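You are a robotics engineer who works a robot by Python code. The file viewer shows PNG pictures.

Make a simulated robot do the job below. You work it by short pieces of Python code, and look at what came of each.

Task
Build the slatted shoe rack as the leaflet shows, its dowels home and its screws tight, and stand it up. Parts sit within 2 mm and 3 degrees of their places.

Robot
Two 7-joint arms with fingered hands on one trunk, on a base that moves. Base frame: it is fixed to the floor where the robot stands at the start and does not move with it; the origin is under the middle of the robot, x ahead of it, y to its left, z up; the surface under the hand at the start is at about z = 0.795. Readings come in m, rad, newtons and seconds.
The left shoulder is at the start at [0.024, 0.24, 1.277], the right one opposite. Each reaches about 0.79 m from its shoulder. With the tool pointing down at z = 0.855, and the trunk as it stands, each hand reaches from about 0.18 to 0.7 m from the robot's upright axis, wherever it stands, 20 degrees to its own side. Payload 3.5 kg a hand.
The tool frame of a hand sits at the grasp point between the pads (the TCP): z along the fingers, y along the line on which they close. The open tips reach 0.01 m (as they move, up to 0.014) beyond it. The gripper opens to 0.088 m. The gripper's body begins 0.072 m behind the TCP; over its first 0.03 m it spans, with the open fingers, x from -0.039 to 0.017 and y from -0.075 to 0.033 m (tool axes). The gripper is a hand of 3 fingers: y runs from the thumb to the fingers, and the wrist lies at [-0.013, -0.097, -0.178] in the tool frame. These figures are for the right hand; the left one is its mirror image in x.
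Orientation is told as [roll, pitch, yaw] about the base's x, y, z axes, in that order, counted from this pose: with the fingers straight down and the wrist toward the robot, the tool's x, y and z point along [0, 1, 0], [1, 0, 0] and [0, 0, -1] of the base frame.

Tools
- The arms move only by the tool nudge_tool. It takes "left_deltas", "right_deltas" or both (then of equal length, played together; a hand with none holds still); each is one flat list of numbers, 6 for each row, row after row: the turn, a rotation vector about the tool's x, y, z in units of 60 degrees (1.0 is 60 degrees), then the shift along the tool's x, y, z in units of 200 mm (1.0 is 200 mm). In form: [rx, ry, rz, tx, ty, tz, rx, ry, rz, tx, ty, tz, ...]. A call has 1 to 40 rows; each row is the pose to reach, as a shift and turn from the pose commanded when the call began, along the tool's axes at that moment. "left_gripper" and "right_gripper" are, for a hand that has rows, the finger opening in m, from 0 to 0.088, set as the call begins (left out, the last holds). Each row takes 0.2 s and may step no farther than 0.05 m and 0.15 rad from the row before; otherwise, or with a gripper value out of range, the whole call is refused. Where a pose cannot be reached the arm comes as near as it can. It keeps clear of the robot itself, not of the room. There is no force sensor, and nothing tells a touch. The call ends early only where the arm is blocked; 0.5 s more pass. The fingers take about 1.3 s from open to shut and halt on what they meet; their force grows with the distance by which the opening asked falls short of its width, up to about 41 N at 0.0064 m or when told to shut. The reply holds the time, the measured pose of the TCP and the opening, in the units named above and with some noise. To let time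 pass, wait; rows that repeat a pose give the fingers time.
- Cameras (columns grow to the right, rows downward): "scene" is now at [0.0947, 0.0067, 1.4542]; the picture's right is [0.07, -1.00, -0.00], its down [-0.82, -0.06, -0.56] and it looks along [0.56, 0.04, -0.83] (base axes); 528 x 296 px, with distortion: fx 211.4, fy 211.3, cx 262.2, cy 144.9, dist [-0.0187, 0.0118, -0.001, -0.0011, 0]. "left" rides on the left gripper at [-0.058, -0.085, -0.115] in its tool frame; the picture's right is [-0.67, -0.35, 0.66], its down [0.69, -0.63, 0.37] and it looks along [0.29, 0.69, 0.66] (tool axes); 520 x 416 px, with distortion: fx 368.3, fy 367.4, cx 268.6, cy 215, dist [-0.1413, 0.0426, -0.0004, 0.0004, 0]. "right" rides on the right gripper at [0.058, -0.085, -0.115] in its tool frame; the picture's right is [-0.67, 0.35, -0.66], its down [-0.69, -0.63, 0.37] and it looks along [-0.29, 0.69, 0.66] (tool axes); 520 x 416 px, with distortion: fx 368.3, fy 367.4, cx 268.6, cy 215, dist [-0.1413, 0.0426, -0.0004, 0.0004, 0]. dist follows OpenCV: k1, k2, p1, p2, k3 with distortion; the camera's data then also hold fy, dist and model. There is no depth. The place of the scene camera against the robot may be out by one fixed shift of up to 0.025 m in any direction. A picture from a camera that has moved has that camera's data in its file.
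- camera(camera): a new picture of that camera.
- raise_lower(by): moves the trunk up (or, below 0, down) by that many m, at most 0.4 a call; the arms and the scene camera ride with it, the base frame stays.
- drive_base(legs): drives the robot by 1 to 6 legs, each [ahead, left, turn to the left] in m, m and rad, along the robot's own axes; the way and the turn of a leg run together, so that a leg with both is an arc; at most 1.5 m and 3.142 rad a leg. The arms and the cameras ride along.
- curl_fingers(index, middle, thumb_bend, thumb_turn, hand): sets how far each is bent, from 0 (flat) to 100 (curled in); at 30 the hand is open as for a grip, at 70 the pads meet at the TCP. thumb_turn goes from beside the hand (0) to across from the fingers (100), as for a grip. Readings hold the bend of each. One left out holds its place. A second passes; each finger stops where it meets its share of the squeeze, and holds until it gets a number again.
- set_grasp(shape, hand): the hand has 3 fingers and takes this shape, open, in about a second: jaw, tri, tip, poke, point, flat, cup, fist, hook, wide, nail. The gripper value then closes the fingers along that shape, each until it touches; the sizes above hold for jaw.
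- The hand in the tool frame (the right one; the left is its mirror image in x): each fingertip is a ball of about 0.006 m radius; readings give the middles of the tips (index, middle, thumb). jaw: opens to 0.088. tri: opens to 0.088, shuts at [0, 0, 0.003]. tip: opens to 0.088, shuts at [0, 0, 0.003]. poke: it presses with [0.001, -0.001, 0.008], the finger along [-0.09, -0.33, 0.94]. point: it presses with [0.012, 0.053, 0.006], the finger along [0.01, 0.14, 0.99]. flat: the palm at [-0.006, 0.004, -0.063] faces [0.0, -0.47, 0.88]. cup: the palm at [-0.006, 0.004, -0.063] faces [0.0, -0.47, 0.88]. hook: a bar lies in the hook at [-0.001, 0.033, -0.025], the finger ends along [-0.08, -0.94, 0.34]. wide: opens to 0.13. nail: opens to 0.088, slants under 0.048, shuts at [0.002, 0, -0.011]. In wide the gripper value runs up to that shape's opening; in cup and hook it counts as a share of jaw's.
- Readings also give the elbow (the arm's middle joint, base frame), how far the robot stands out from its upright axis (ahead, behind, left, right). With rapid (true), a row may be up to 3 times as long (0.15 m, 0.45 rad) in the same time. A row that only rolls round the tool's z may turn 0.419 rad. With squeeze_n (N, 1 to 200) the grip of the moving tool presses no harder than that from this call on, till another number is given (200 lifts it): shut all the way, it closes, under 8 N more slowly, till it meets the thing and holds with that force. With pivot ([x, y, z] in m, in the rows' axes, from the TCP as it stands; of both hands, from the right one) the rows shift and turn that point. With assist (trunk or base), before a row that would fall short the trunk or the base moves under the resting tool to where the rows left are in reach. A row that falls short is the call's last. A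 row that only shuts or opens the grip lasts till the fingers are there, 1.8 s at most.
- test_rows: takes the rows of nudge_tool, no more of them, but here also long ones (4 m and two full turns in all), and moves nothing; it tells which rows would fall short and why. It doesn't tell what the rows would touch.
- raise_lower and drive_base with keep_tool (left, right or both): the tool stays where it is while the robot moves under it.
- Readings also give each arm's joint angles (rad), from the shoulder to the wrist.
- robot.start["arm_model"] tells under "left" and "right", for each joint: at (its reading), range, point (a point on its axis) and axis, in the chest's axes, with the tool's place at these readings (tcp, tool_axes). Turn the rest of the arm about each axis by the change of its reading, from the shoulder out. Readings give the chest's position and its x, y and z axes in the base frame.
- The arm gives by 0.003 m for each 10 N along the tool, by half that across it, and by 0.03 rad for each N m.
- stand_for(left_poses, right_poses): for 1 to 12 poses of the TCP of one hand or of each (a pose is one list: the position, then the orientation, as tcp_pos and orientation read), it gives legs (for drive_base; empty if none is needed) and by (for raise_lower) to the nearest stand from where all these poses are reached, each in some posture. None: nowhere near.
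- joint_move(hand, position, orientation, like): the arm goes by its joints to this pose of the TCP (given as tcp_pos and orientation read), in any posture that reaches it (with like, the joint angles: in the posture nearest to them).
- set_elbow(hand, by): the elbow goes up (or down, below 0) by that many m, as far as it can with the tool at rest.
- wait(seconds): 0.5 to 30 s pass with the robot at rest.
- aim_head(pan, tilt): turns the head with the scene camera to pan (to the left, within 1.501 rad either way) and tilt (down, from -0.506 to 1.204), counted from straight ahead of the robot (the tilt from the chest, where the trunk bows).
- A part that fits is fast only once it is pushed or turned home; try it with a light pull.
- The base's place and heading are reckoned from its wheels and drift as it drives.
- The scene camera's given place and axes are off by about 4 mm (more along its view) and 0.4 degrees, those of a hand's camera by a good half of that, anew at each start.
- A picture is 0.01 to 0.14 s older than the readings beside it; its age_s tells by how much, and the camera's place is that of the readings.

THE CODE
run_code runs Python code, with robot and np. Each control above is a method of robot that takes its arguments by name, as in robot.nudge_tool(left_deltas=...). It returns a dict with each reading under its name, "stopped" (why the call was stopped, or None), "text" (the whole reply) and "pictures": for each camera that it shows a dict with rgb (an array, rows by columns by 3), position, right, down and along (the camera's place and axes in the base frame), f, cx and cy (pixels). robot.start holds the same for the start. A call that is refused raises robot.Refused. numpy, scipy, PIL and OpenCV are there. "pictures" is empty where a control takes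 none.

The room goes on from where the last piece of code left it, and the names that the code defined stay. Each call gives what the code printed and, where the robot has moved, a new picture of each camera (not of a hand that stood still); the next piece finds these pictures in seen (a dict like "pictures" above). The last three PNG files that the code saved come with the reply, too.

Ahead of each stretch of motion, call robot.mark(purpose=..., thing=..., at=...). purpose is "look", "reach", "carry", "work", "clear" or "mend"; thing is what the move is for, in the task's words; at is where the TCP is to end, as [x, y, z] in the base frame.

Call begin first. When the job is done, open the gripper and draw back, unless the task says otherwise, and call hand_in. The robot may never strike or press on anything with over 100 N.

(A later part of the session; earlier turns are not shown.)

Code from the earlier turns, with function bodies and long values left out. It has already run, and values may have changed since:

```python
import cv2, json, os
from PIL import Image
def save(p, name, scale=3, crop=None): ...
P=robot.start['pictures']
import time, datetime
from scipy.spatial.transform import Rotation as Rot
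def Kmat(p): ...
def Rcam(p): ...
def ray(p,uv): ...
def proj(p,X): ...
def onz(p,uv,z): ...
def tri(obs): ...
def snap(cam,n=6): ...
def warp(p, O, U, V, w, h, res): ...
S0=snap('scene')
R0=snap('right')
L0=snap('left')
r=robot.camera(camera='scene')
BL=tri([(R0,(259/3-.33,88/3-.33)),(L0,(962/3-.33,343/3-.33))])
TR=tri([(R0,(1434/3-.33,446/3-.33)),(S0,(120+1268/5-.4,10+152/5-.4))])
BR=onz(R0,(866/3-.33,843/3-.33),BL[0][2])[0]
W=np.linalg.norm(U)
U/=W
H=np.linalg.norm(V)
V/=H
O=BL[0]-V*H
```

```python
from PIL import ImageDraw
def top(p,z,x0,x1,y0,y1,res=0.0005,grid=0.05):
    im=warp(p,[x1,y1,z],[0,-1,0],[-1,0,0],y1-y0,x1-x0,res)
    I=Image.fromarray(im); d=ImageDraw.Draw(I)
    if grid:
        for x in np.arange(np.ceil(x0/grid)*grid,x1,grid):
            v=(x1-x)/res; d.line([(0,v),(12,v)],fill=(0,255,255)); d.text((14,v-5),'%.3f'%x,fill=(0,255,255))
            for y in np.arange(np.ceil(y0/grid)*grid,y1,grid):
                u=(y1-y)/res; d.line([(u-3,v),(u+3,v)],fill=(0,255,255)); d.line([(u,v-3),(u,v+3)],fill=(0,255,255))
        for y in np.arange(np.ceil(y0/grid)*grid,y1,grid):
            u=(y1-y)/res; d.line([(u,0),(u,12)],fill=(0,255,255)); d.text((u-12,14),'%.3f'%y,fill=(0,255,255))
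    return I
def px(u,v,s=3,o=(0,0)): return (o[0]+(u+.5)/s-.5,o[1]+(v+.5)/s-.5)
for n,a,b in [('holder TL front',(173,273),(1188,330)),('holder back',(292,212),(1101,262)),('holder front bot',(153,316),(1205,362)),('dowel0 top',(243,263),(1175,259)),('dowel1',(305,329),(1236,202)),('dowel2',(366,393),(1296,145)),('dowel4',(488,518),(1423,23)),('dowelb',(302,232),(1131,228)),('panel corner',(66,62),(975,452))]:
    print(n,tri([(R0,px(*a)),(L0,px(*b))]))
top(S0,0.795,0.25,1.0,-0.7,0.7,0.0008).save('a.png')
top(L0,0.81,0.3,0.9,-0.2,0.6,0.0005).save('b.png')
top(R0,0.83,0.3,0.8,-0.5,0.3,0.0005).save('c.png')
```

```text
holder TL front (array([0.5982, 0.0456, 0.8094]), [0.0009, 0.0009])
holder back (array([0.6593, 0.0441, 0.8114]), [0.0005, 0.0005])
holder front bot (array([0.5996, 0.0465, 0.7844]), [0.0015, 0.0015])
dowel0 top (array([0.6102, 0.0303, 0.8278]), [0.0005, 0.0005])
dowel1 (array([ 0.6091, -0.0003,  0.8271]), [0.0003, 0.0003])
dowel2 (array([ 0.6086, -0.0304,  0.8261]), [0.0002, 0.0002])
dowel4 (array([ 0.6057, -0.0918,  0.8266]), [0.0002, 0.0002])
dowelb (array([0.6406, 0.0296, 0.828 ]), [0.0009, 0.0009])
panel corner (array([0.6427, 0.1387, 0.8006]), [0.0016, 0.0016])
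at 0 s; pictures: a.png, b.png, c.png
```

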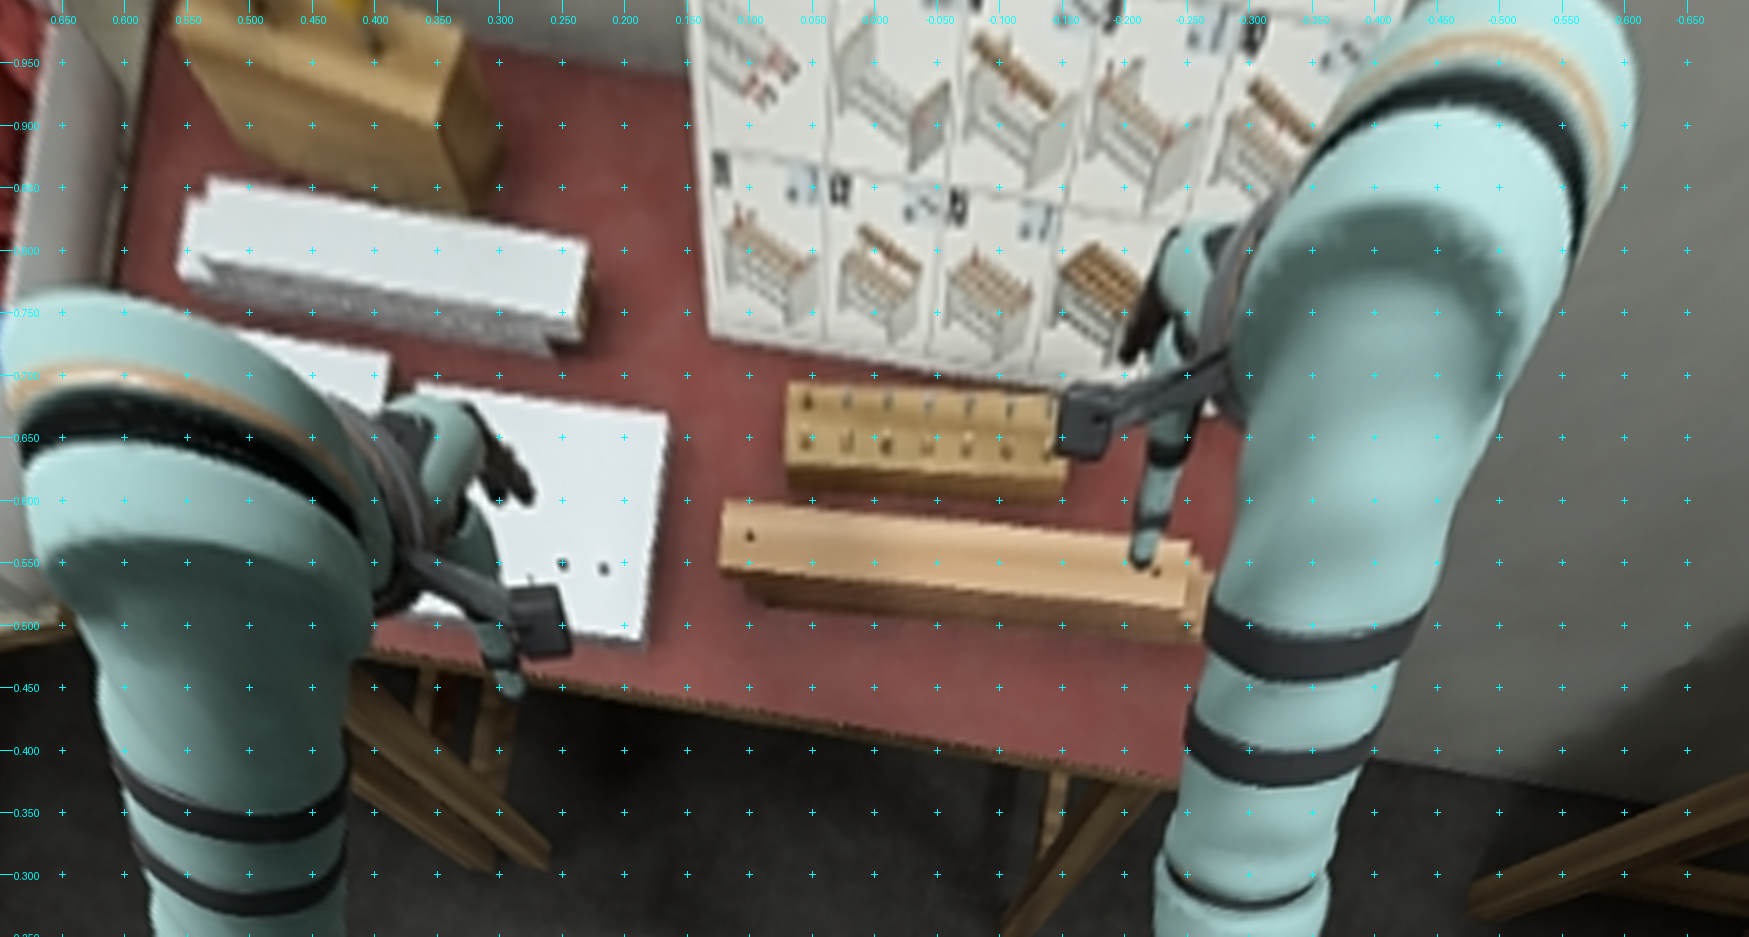

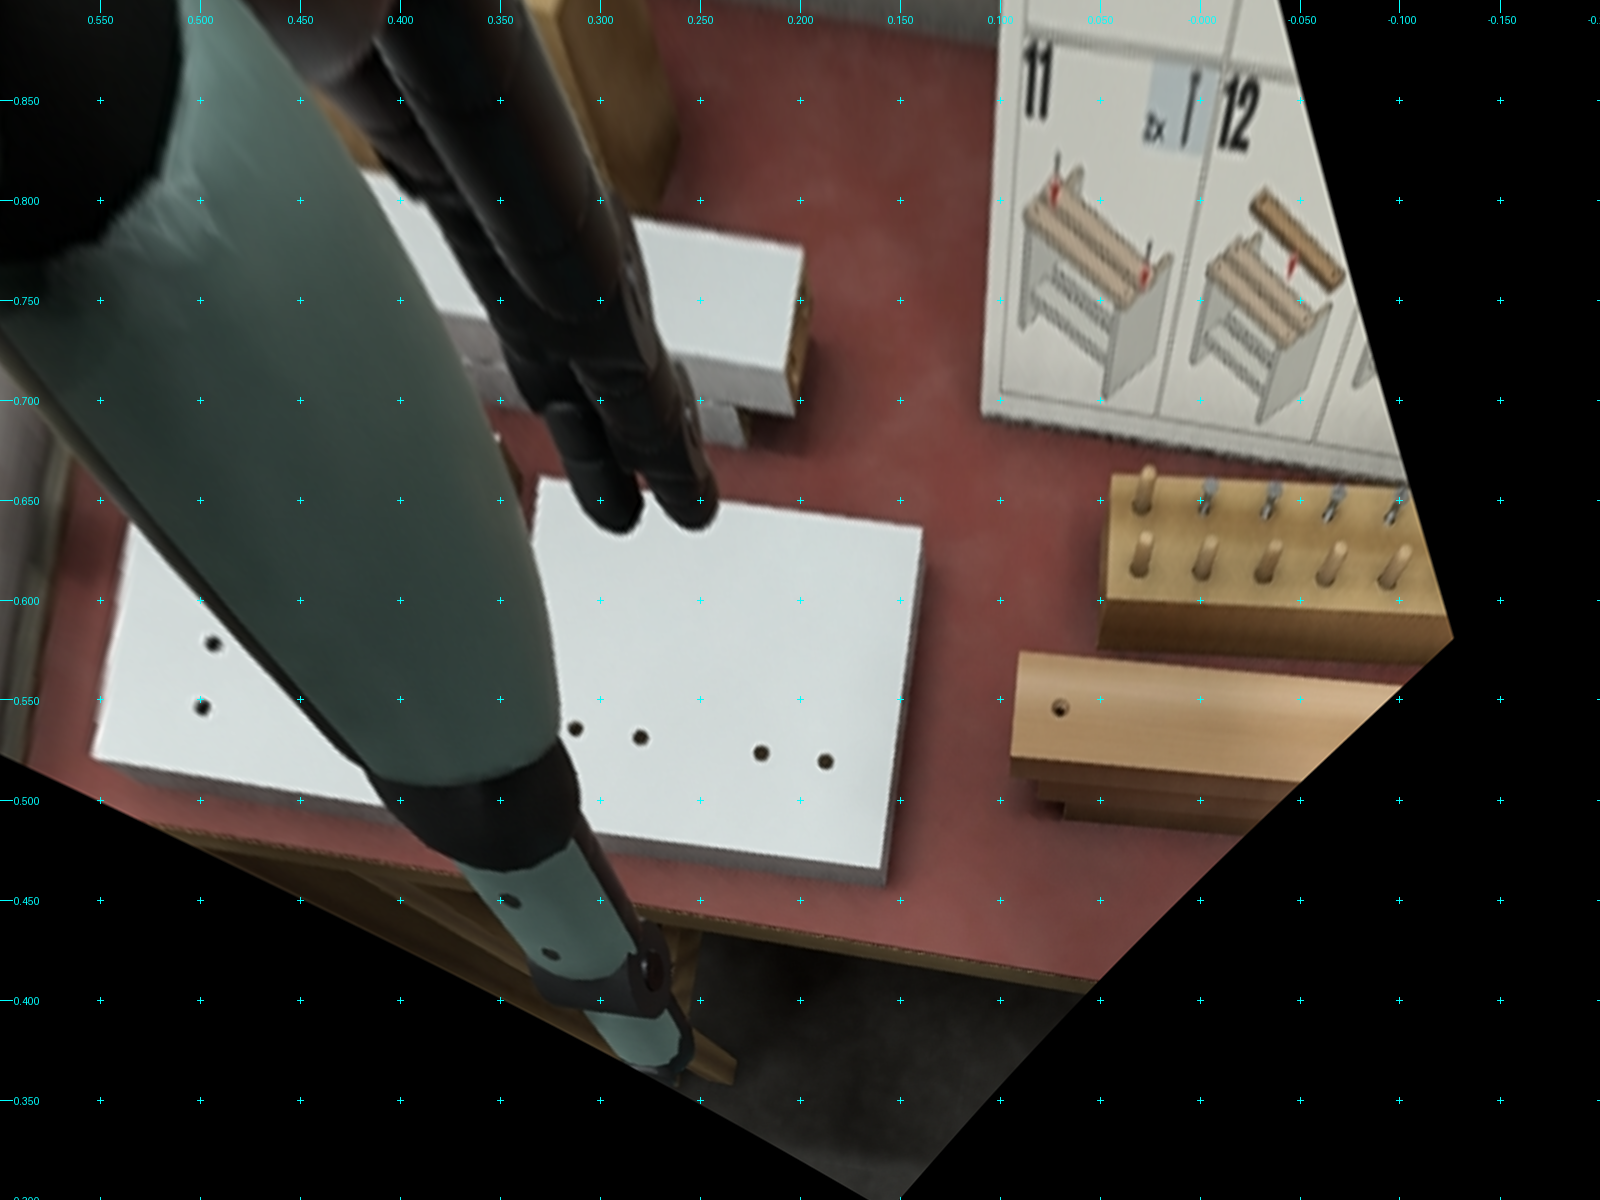

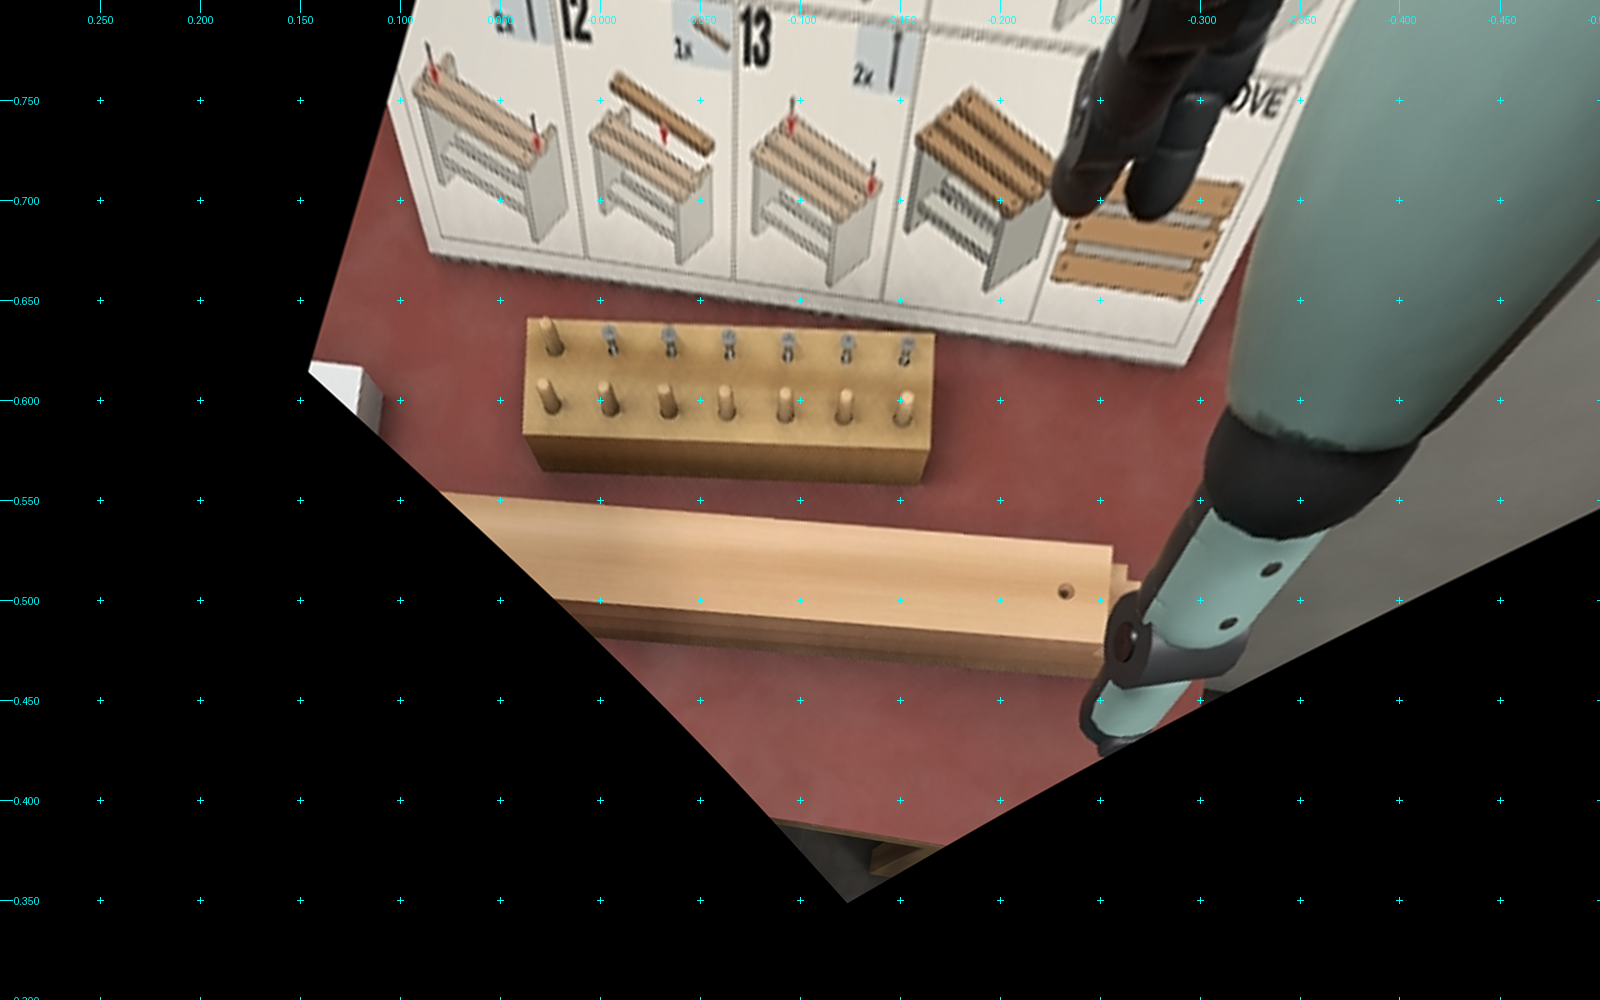

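```python
save(S0,'a.png',3)
print(onz(S0,[(188,199),(183,203),(305,230),(430,222),(520,255)],0.0))
AM=robot.start['arm_model']
R_DOWN=np.array([[0,1,0],[1,0,0],[0,0,-1.]]).T
def o2R(o): return Rot.from_euler('xyz',o).as_matrix()@R_DOWN
def R2o(R): return Rot.from_matrix(R@R_DOWN.T).as_euler('xyz')
def rv(v): return cv2.Rodrigues(np.asarray(v,float))[0]
def logR(R): return Rot.from_matrix(R).as_rotvec()
def orth(M):
    U,_,Vt=np.linalg.svd(M); return U@Vt
ARM={h:dict(q0=np.array(AM[h]['at']),rng=np.array(AM[h]['range']),pt=np.array(AM[h]['point']),ax=np.array(AM[h]['axis'])/np.linalg.norm(AM[h]['axis'],axis=1,keepdims=True),tcp=np.array(AM[h]['tcp']),R=orth(np.array(AM[h]['tool_axes']).T)) for h in('left','right')}
def fk(h,q,chest):
    A=ARM[h]; R=chest[1].copy(); t=chest[0].copy(); pts=[];axs=[]
    for i in range(7):
        pts.append(R@A['pt'][i]+t); axs.append(R@A['ax'][i])
        Ri=rv(A['ax'][i]*(q[i]-A['q0'][i])); t=t+R@(A['pt'][i]-Ri@A['pt'][i]); R=R@Ri
    return R@A['tcp']+t,R@A['R'],np.array(pts),np.array(axs)
def chest_of(r): return np.array(r['chest position']),orth(np.array(r['chest axes']).T)
def ik(h,p,R,q,chest,it=100,mid=0.02):
    A=ARM[h]; q=np.array(q,float); lo=A['rng'][:,0]+0.03; hi=A['rng'][:,1]-0.03
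    for k in range(it):
        pp,RR,pts,axs=fk(h,q,chest)
        e=np.r_[p-pp,0.3*logR(R@RR.T)]
        if np.linalg.norm(e)<2e-4: break
        J=np.r_[np.cross(axs,pp-pts).T,0.3*axs.T]
        Wt=np.ones(7)
        for _ in range(2):
            Jw=J*Wt; dq=Wt*(Jw.T@np.linalg.solve(Jw@Jw.T+1e-4*np.eye(6),e))
            Wt=np.where(((q<=lo+1e-6)&(dq<0))|((q>=hi-1e-6)&(dq>0)),0,Wt)
        dq*=min(1,0.3/max(1e-9,np.abs(dq).max()))
        q=np.clip(q+dq,lo,hi)
    return q,np.linalg.norm(e)
ST=robot.start; CH=chest_of(ST)
for h in ARM:
    p,R,pts,axs=fk(h,ST[h+'_joint angles'],CH); print(p,ST[h+'_tcp_pos'],R2o(R)); print((pts-p)@R); print(axs@R)
print(robot.test_rows(right_deltas=[0,0,0,0.5,0.8,0.8]))
```

```text
[[ 0.5806  0.5716  0.    ]
 [ 0.5495  0.599   0.    ]
 [ 0.4272 -0.2488  0.    ]
 [ 0.533  -1.0893  0.    ]
 [ 0.3729 -1.5566  0.    ]]
[0.3675 0.1673 1.0234] [0.3688, 0.1681, 1.0225] [-0.0013  0.0001  0.0011]
[[ 0.0061 -0.3487 -0.2531]
 [ 0.0733 -0.3435 -0.2537]
 [ 0.1004 -0.3229 -0.17  ]
 [ 0.1526 -0.2484  0.0224]
 [ 0.1061 -0.1835 -0.031 ]
 [ 0.0126 -0.0969 -0.1778]
 [ 0.0127 -0.0638 -0.1339]]
[[-0.9549 -0.0098  0.2966]
 [-0.0767  0.9736 -0.2149]
 [-0.3    -0.2282 -0.9262]
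 [-0.8728 -0.3262  0.363 ]
 [ 0.4807 -0.4456  0.7552]
 [-0.0665 -0.9905  0.1201]
 [ 0.     -0.6018 -0.7986]]
[ 0.4277 -0.1452  1.0358] [0.4296, -0.1446, 1.0347] [ 0.0002  0.0011 -0.0011]
[[-0.0279 -0.4091 -0.2403]
 [-0.0949 -0.402  -0.2414]
 [-0.0851 -0.3749 -0.1557]
 [-0.0555 -0.2852  0.0349]
 [-0.0374 -0.2097 -0.0215]
 [-0.0127 -0.0969 -0.1779]
 [-0.0127 -0.0638 -0.1339]]
[[-0.9552  0.0095 -0.2957]
 [-0.1055 -0.9447  0.3105]
 [ 0.1086  0.2994  0.9479]
 [-0.9667  0.2542  0.0304]
 [ 0.1273  0.5805 -0.8043]
 [-0.4458  0.8939 -0.0473]
 [ 0.      0.6018  0.7986]]
{'stopped': None, 'text': 'every row is in reach\nright fingertips at the last pose, as now bent (base frame): [[0.637, -0.041, 0.873], [0.638, -0.055, 0.872], [0.538, -0.046, 0.875]]', 'every row is in reach': '', 'right fingertips at the last pose, as now bent (base frame)': [[0.637, -0.041, 0.873], [0.638, -0.055, 0.872], [0.538, -0.046, 0.875]], 'pictures': {}}
at 0 s; pictures: scene, a.png
```

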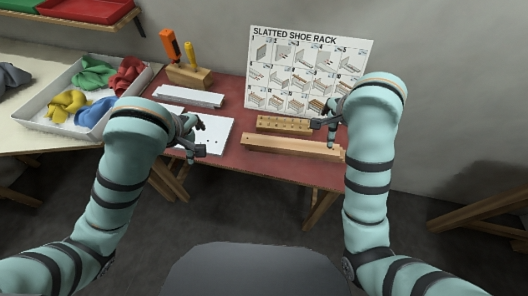

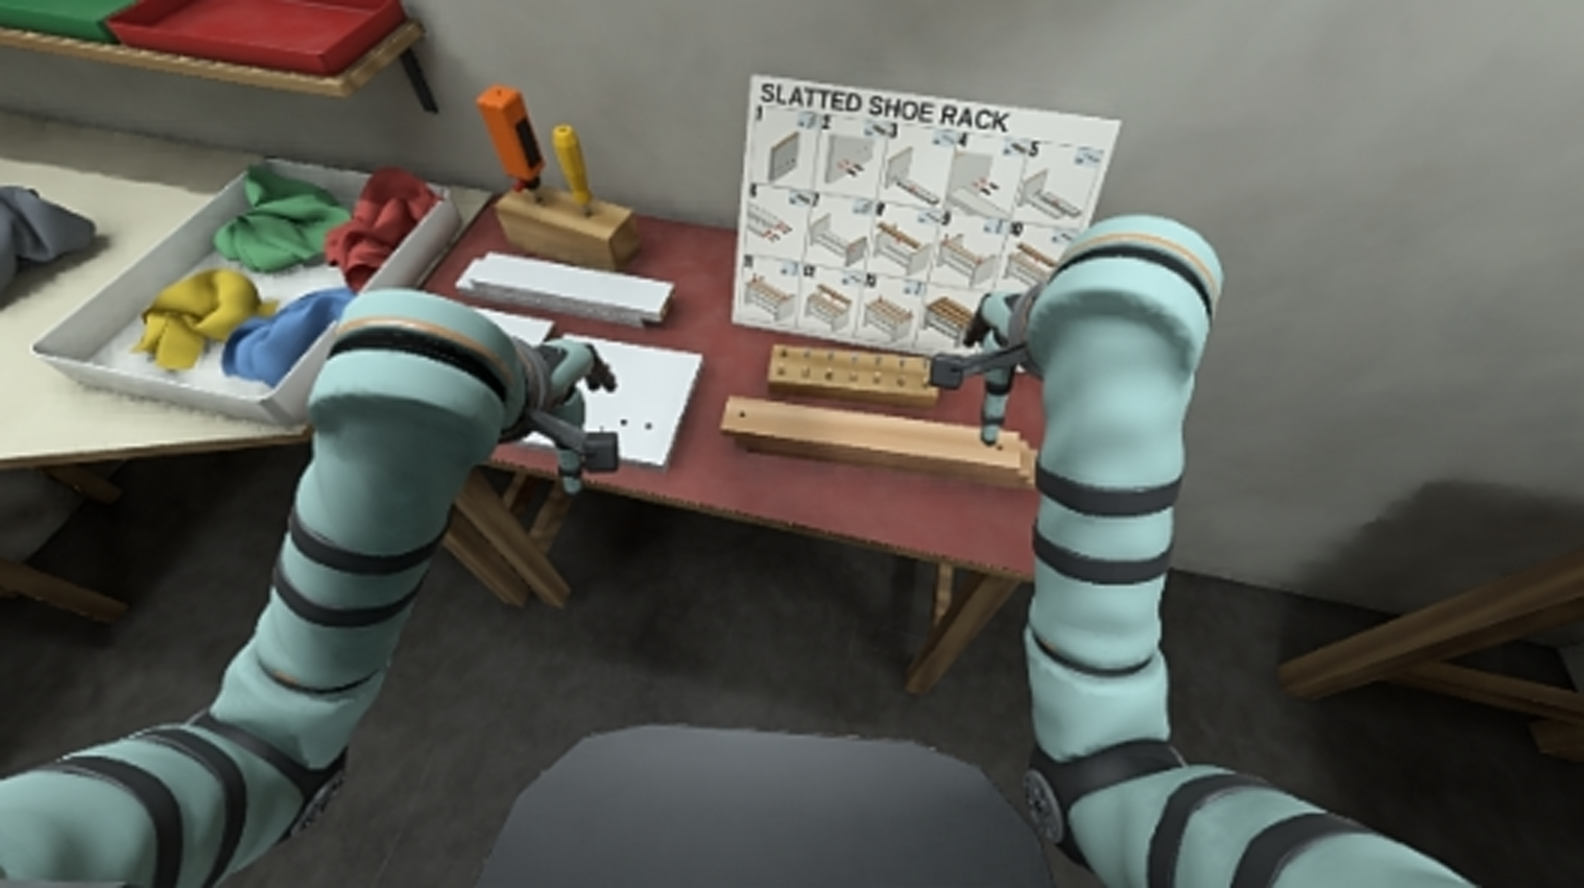

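```python
ps=[robot.camera(camera='right')['pictures']['right'] for _ in range(8)]
print(np.array([np.r_[p['position'],p['along'],p['right']] for p in ps]))
print(np.std([p['rgb'].astype(float) for p in ps],0).mean())
TH=np.radians(-9.4)
def Rz(a): return rv([0,0,a])
def axes(z,y):
    z=np.array(z,float); z/=np.linalg.norm(z); y=np.array(y,float); y-=z*(y@z); y/=np.linalg.norm(y); return np.stack([np.cross(y,z),y,z],1)
rng=np.random.default_rng(0)
def margin(h,q): return np.minimum(q-ARM[h]['rng'][:,0],ARM[h]['rng'][:,1]-q).min()
def sols(h,p,R,chest,n=30):
    out=[]
    for i in range(n):
        q0=ARM[h]['q0']+rng.normal(size=7)*[.4,.4,.5,.4,1.2,.5,1.5] if i else ARM[h]['q0']
        if i%2: q0[5]*=-1; q0[4]=rng.uniform(-2.5,2.5); q0[6]=rng.uniform(-2.5,2.5)
        q0=np.clip(q0,ARM[h]['rng'][:,0]+.05,ARM[h]['rng'][:,1]-.05)
        q,e=ik(h,np.array(p,float),R,q0,chest,60)
        if e<1e-3: out.append((margin(h,q),q,fk(h,q,chest)[2][3]))
    return out
def show(name,h,p,R,chest=CH,n=24):
    s=sols(h,p,R,chest,n); print(name,h,len(s))
    for sg in(-1,1):
        t=sorted([a for a in s if np.sign(a[1][5])==sg],key=lambda a:-a[0])
        if t: print('    m %.2f'%t[0][0],t[0][1].round(2),'elbow',t[0][2].round(2))
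D=[0,0,-1];UP=[0,0,1];F=[1,0,0];B_=[-1,0,0];Lf=[0,1,0];Rt=[0,-1,0]
for ub,vb in[(0.06,0.26)]:
  for dz in (0,-0.1):
    c=(CH[0]+[0,0,dz],CH[1]); print('== dz',dz)
    f=lambda u,v,z:[u-ub,v-vb,z]
    show('dowel',"right",f(.617,-.05,.825),axes(D,F),c)
    show('hole',"right",f(.479,.395,.825),axes(D,[1,.4,0]),c)
    show('railpick',"left",f(.693,.464,.815),axes(D,F),c)
    show('rail i',"left",f(.479,.38,.95),axes(F,Lf),c)
    show('rail ii',"left",f(.479,.38,.95),axes(F,Rt),c)
    show('rail2 i',"left",f(.479,.287,.95),axes(F,Lf),c)
    show('rail2 ii',"left",f(.479,.287,.95),axes(F,Rt),c)
```

```text
[[ 0.3433 -0.0877  1.1475  0.6922 -0.2868 -0.6622  0.35   -0.669   0.6556]
 [ 0.3433 -0.0877  1.1475  0.6922 -0.2868 -0.6622  0.35   -0.669   0.6556]
 [ 0.3433 -0.0877  1.1475  0.6922 -0.2868 -0.6622  0.35   -0.669   0.6556]
 [ 0.3433 -0.0877  1.1475  0.6922 -0.2868 -0.6622  0.35   -0.669   0.6556]
 [ 0.3433 -0.0877  1.1475  0.6922 -0.2868 -0.6622  0.35   -0.669   0.6556]
 [ 0.3433 -0.0877  1.1475  0.6922 -0.2868 -0.6622  0.35   -0.669   0.6556]
 [ 0.3433 -0.0877  1.1475  0.6922 -0.2868 -0.6622  0.35   -0.669   0.6556]
 [ 0.3433 -0.0877  1.1475  0.6922 -0.2868 -0.6622  0.35   -0.669   0.6556]]
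2.450550935080295
== dz 0
dowel right 21
    m 1.16 [ 0.72  0.82 -1.03  1.2   0.85 -0.74  0.99] elbow [ 0.22 -0.42  1.13]
    m 0.24 [ 1.11  0.88 -1.79  1.2  -2.62  0.46 -1.84] elbow [ 0.27 -0.41  1.2 ]
hole right 15
    m 0.42 [ 1.03  0.02 -1.52  1.16  0.68 -1.18  1.68] elbow [ 0.27 -0.17  1.11]
    m 0.16 [ 0.59 -0.15 -0.9   1.15  2.7   1.26 -2.71] elbow [ 0.18 -0.16  1.03]
railpick left 22
    m 0.54 [ 1.04  0.4  -1.34  0.58  1.08 -0.58  0.89] elbow [0.3  0.28 1.14]
    m 0.38 [ 0.99  0.38 -1.18  0.57 -2.48  0.63 -2.63] elbow [0.29 0.28 1.13]
rail i left 14
    m 0.03 [ 1.45 -0.07 -2.46  1.55  2.16 -2.83 -0.4 ] elbow [0.31 0.13 1.2 ]
    m 0.62 [ 0.3   0.22 -1.1   1.56  1.12  2.24 -0.71] elbow [0.12 0.28 0.99]
rail ii left 21
    m 0.59 [ 0.28  0.85 -1.1   1.93 -1.36 -0.62  0.78] elbow [0.1  0.45 1.07]
    m 0.61 [-0.17  0.36 -0.43  1.91 -1.36  0.22 -0.08] elbow [-0.02  0.34  0.99]
rail2 i left 14
    m 0.30 [ 0.49 -0.02 -1.27  1.26 -0.04 -2.56 -1.93] elbow [0.16 0.2  1.01]
    m 0.36 [ 0.44 -0.04 -1.2   1.26  1.04  2.45 -0.8 ] elbow [0.15 0.19 1.  ]
rail2 ii left 22
    m 0.66 [ 0.32  0.58 -1.13  1.85 -1.13 -0.64  0.42] elbow [0.12 0.38 1.03]
    m 0.49 [-0.16  0.09 -0.51  1.83 -1.92  0.22  0.24] elbow [-0.02  0.25  0.98]
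== dz -0.1
dowel right 19
    m 1.02 [ 0.76  0.99 -0.93  1.49  1.03 -1.02  1.06] elbow [ 0.21 -0.45  1.07]
    m 0.24 [ 0.66 -0.16  0.74  1.49  2.54  1.56  2.15] elbow [ 0.21 -0.19  0.94]
hole right 14
    m 0.32 [ 0.7  -0.08 -0.9   1.45  0.54 -1.66  1.28] elbow [ 0.21 -0.17  0.95]
    m 0.09 [ 0.78 -0.03 -0.98  1.45  2.77  1.65 -2.76] elbow [ 0.23 -0.18  0.96]
railpick left 21
    m 0.94 [ 0.91  0.54 -0.8   1.05  0.9  -1.11  0.96] elbow [0.28 0.34 1.03]
    m 0.42 [ 1.18  0.68 -1.43  1.06 -2.45  0.84 -2.39] elbow [0.31 0.35 1.1 ]
rail i left 15
    m 0.03 [ 1.78  0.   -2.37  1.88  2.34 -2.83 -0.32] elbow [0.32 0.12 1.2 ]
    m 0.62 [ 0.29  0.22 -0.99  1.9   1.05  2.24 -1.06] elbow [0.12 0.28 0.89]
rail ii left 22
    m 0.29 [-0.13  0.41 -0.38  2.23  0.77 -0.4  -1.78] elbow [-0.    0.35  0.9 ]
    m 0.29 [-0.2   0.17 -0.24  2.22 -2.36  0.62  0.68] elbow [-0.03  0.29  0.88]
rail2 i left 12
    m 0.03 [ 1.81 -0.19 -2.26  1.61  2.42 -2.83 -0.51] elbow [0.29 0.07 1.18]
    m 0.38 [ 0.43 -0.02 -1.09  1.62  0.89  2.45 -1.18] elbow [0.15 0.2  0.9 ]
rail2 ii left 24
    m 0.36 [-0.07  0.17 -0.56  2.15  0.34 -0.47 -1.56] elbow [0.01 0.28 0.88]
    m 0.35 [ 0.25  0.55 -0.9   2.16  2.36  0.62  2.5 ] elbow [0.11 0.37 0.92]
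at 0 s; pictures: none, as the robot has not moved
```

```python
TH=np.radians(-9.15); RW=Rz(TH)      # work frame: u into the table, v along its edge
def toW(x): return np.asarray(x,float)@RW
def toB(x): return np.asarray(x,float)@RW.T
def picW(p):
    q=dict(p)
    for k in('position','right','down','along'): q[k]=toW(p[k])
    return q
LOG=[]; LAST={}
def upd(r):
    global CH
    LAST.update({k:v for k,v in r.items() if k not in('pictures',)})
    if 'chest position' in r:
        c=chest_of(r); CH=(toW(c[0]),RW.T@c[1])
    LOG.append(r)
    if r.get('stopped'): print('STOPPED:',r['stopped'])
    return r
def meas(h): return toW(LAST[h+'_tcp_pos']),RW.T@o2R(LAST[h+'_orientation'])
_snap=snap
def snapW(cam,n=4): return picW(_snap(cam,n))
def mark(purpose,thing,at): robot.mark(purpose=purpose,thing=thing,at=[round(float(x),4) for x in toB(at)])
upd(robot.start)
d=toB([0.08,0.27,0]); way=Rz(-TH/2)@d
print(way)
mark('reach','dowel',[0.51,0.125,1.035])
r=upd(robot.drive_base(legs=[[float(way[0]),float(way[1]),float(TH)]])); print(r['text'])
r=upd(robot.aim_head(pan=0.0,tilt=0.85)); print(r['text'])
```

```text
[0.1013 0.2628 0.    ]
clock: 2.5
left_tcp_pos: [0.5161, 0.3631, 1.0217]
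left_orientation: [-0.001, 0.004, -0.163]
left_grip_width: 0.0874
left_shape: jaw
left_bend: [30.0, 30.0, 30.0, 97.0]
left_fingertips: [[-0.0054, 0.0489, 0.002], [0.0087, 0.0495, 0.0029], [0.0007, -0.0504, 0.0003]]
left_joint angles: [0.26, 0.312, -0.335, 2.405, 1.061, -2.47, 1.494]
left_elbow: [0.294, 0.552, 1.0017]
right_tcp_pos: [0.5231, 0.045, 1.033]
right_orientation: [-0.004, 0.003, -0.164]
right_grip_width: 0.0875
right_shape: jaw
right_bend: [30.0, 30.0, 30.0, 97.0]
right_fingertips: [[0.0049, 0.0487, 0.0021], [-0.0094, 0.0497, 0.004], [-0.0001, -0.0498, 0.0011]]
right_joint angles: [0.361, -0.091, -0.129, 2.182, 0.71, -2.381, 1.03]
right_elbow: [0.2309, 0.0351, 1.0011]
trunk travel left (down, up): [-0.352, 0.103]
robot x, y, heading: [0.1238, 0.2552, -0.165]
stands out: [0.494, 0.247, 0.387, 0.301]
chest position: [0.1036, 0.2614, 1.2765]
chest axes: [[0.9862, -0.1627, -0.0318], [0.1627, 0.9867, -0.0018], [0.0316, -0.0034, 0.9995]]
head pan, tilt: [0.07, 0.942]
clock: 3.5
left_tcp_pos: [0.5145, 0.3619, 1.0219]
left_orientation: [0.001, 0.002, -0.163]
left_grip_width: 0.0874
left_shape: jaw
left_bend: [30.0, 30.0, 30.0, 97.0]
left_fingertips: [[-0.0054, 0.0489, 0.002], [0.0087, 0.0495, 0.0029], [0.0007, -0.0504, 0.0003]]
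left_joint angles: [0.26, 0.312, -0.335, 2.407, 1.061, -2.47, 1.494]
left_elbow: [0.2935, 0.5542, 1.0017]
right_tcp_pos: [0.5223, 0.0444, 1.0342]
right_orientation: [-0.001, 0.003, -0.165]
right_grip_width: 0.0875
right_shape: jaw
right_bend: [30.0, 30.0, 30.0, 97.0]
right_fingertips: [[0.0049, 0.0487, 0.0021], [-0.0094, 0.0497, 0.004], [-0.0001, -0.0498, 0.0011]]
right_joint angles: [0.361, -0.091, -0.129, 2.183, 0.71, -2.381, 1.028]
right_elbow: [0.2274, 0.0376, 1.0044]
trunk travel left (down, up): [-0.352, 0.103]
robot x, y, heading: [0.1237, 0.255, -0.165]
stands out: [0.493, 0.248, 0.386, 0.303]
chest position: [0.1032, 0.2606, 1.2758]
chest axes: [[0.9862, -0.1627, -0.0311], [0.1627, 0.9867, -0.0003], [0.0307, -0.0048, 0.9995]]
head pan, tilt: [-0.002, 0.852]
at 4 s; pictures: scene, right, left
```

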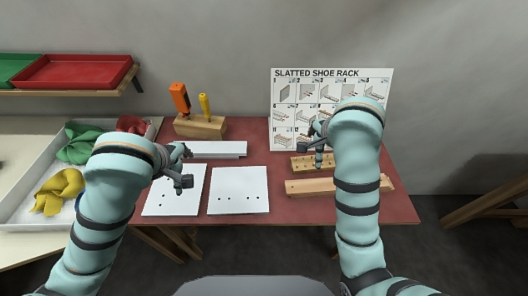

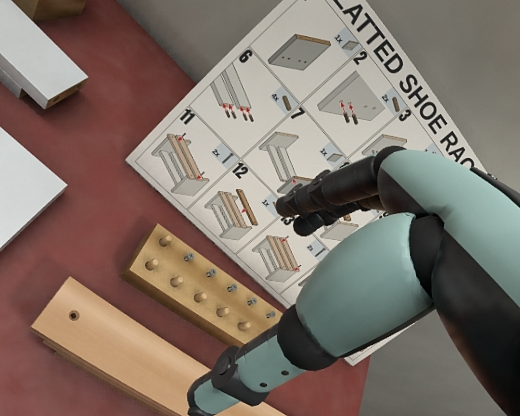

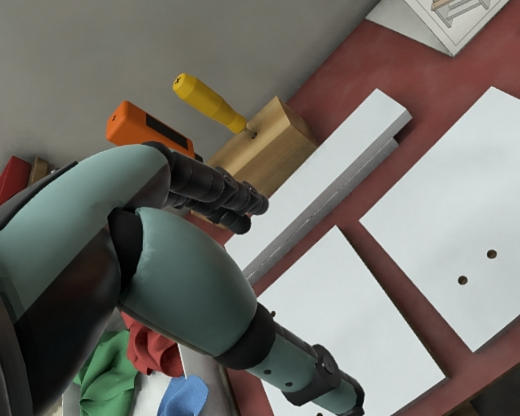

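```python
for r in LOG[-2:]:
    for k,p in r['pictures'].items(): print(k,p['position'],p['along'],p['right'])
for k,p in seen.items(): print('seen',k,p['position'],p['along'],p['right'])
S1=snapW('scene',8);R1=snapW('right',8);L1=snapW('left',8)
for p in (R1,L1): print(toB(p['position']),toB(p['along']))
S0w,R0w,L0w=picW(S0),picW(R0),picW(L0)
Image.fromarray(warp(R1,toW(O)+[0,0.02,0],toW(U),toW(V),W*0.7,H,0.00022)).save('a.png')
save(S1,'b.png',5,(120,55,430,235))
save(L1,'c.png',3)
```

```text
seen scene [0.2231 0.2404 1.4623] [ 0.6259 -0.1041 -0.7729] [-0.1636 -0.9865  0.0003]
seen right [0.4462 0.1125 1.1463] [ 0.6359 -0.3962 -0.6623] [ 0.2355 -0.7177  0.6554]
seen left [0.418  0.3182 1.1361] [ 0.7302  0.1685 -0.6621] [-0.4542 -0.604  -0.6549]
[0.4462 0.1125 1.1463] [ 0.6359 -0.3962 -0.6623]
[0.418  0.3182 1.1361] [ 0.7302  0.1685 -0.6621]
at 4 s; pictures: a.png, b.png, c.png
```

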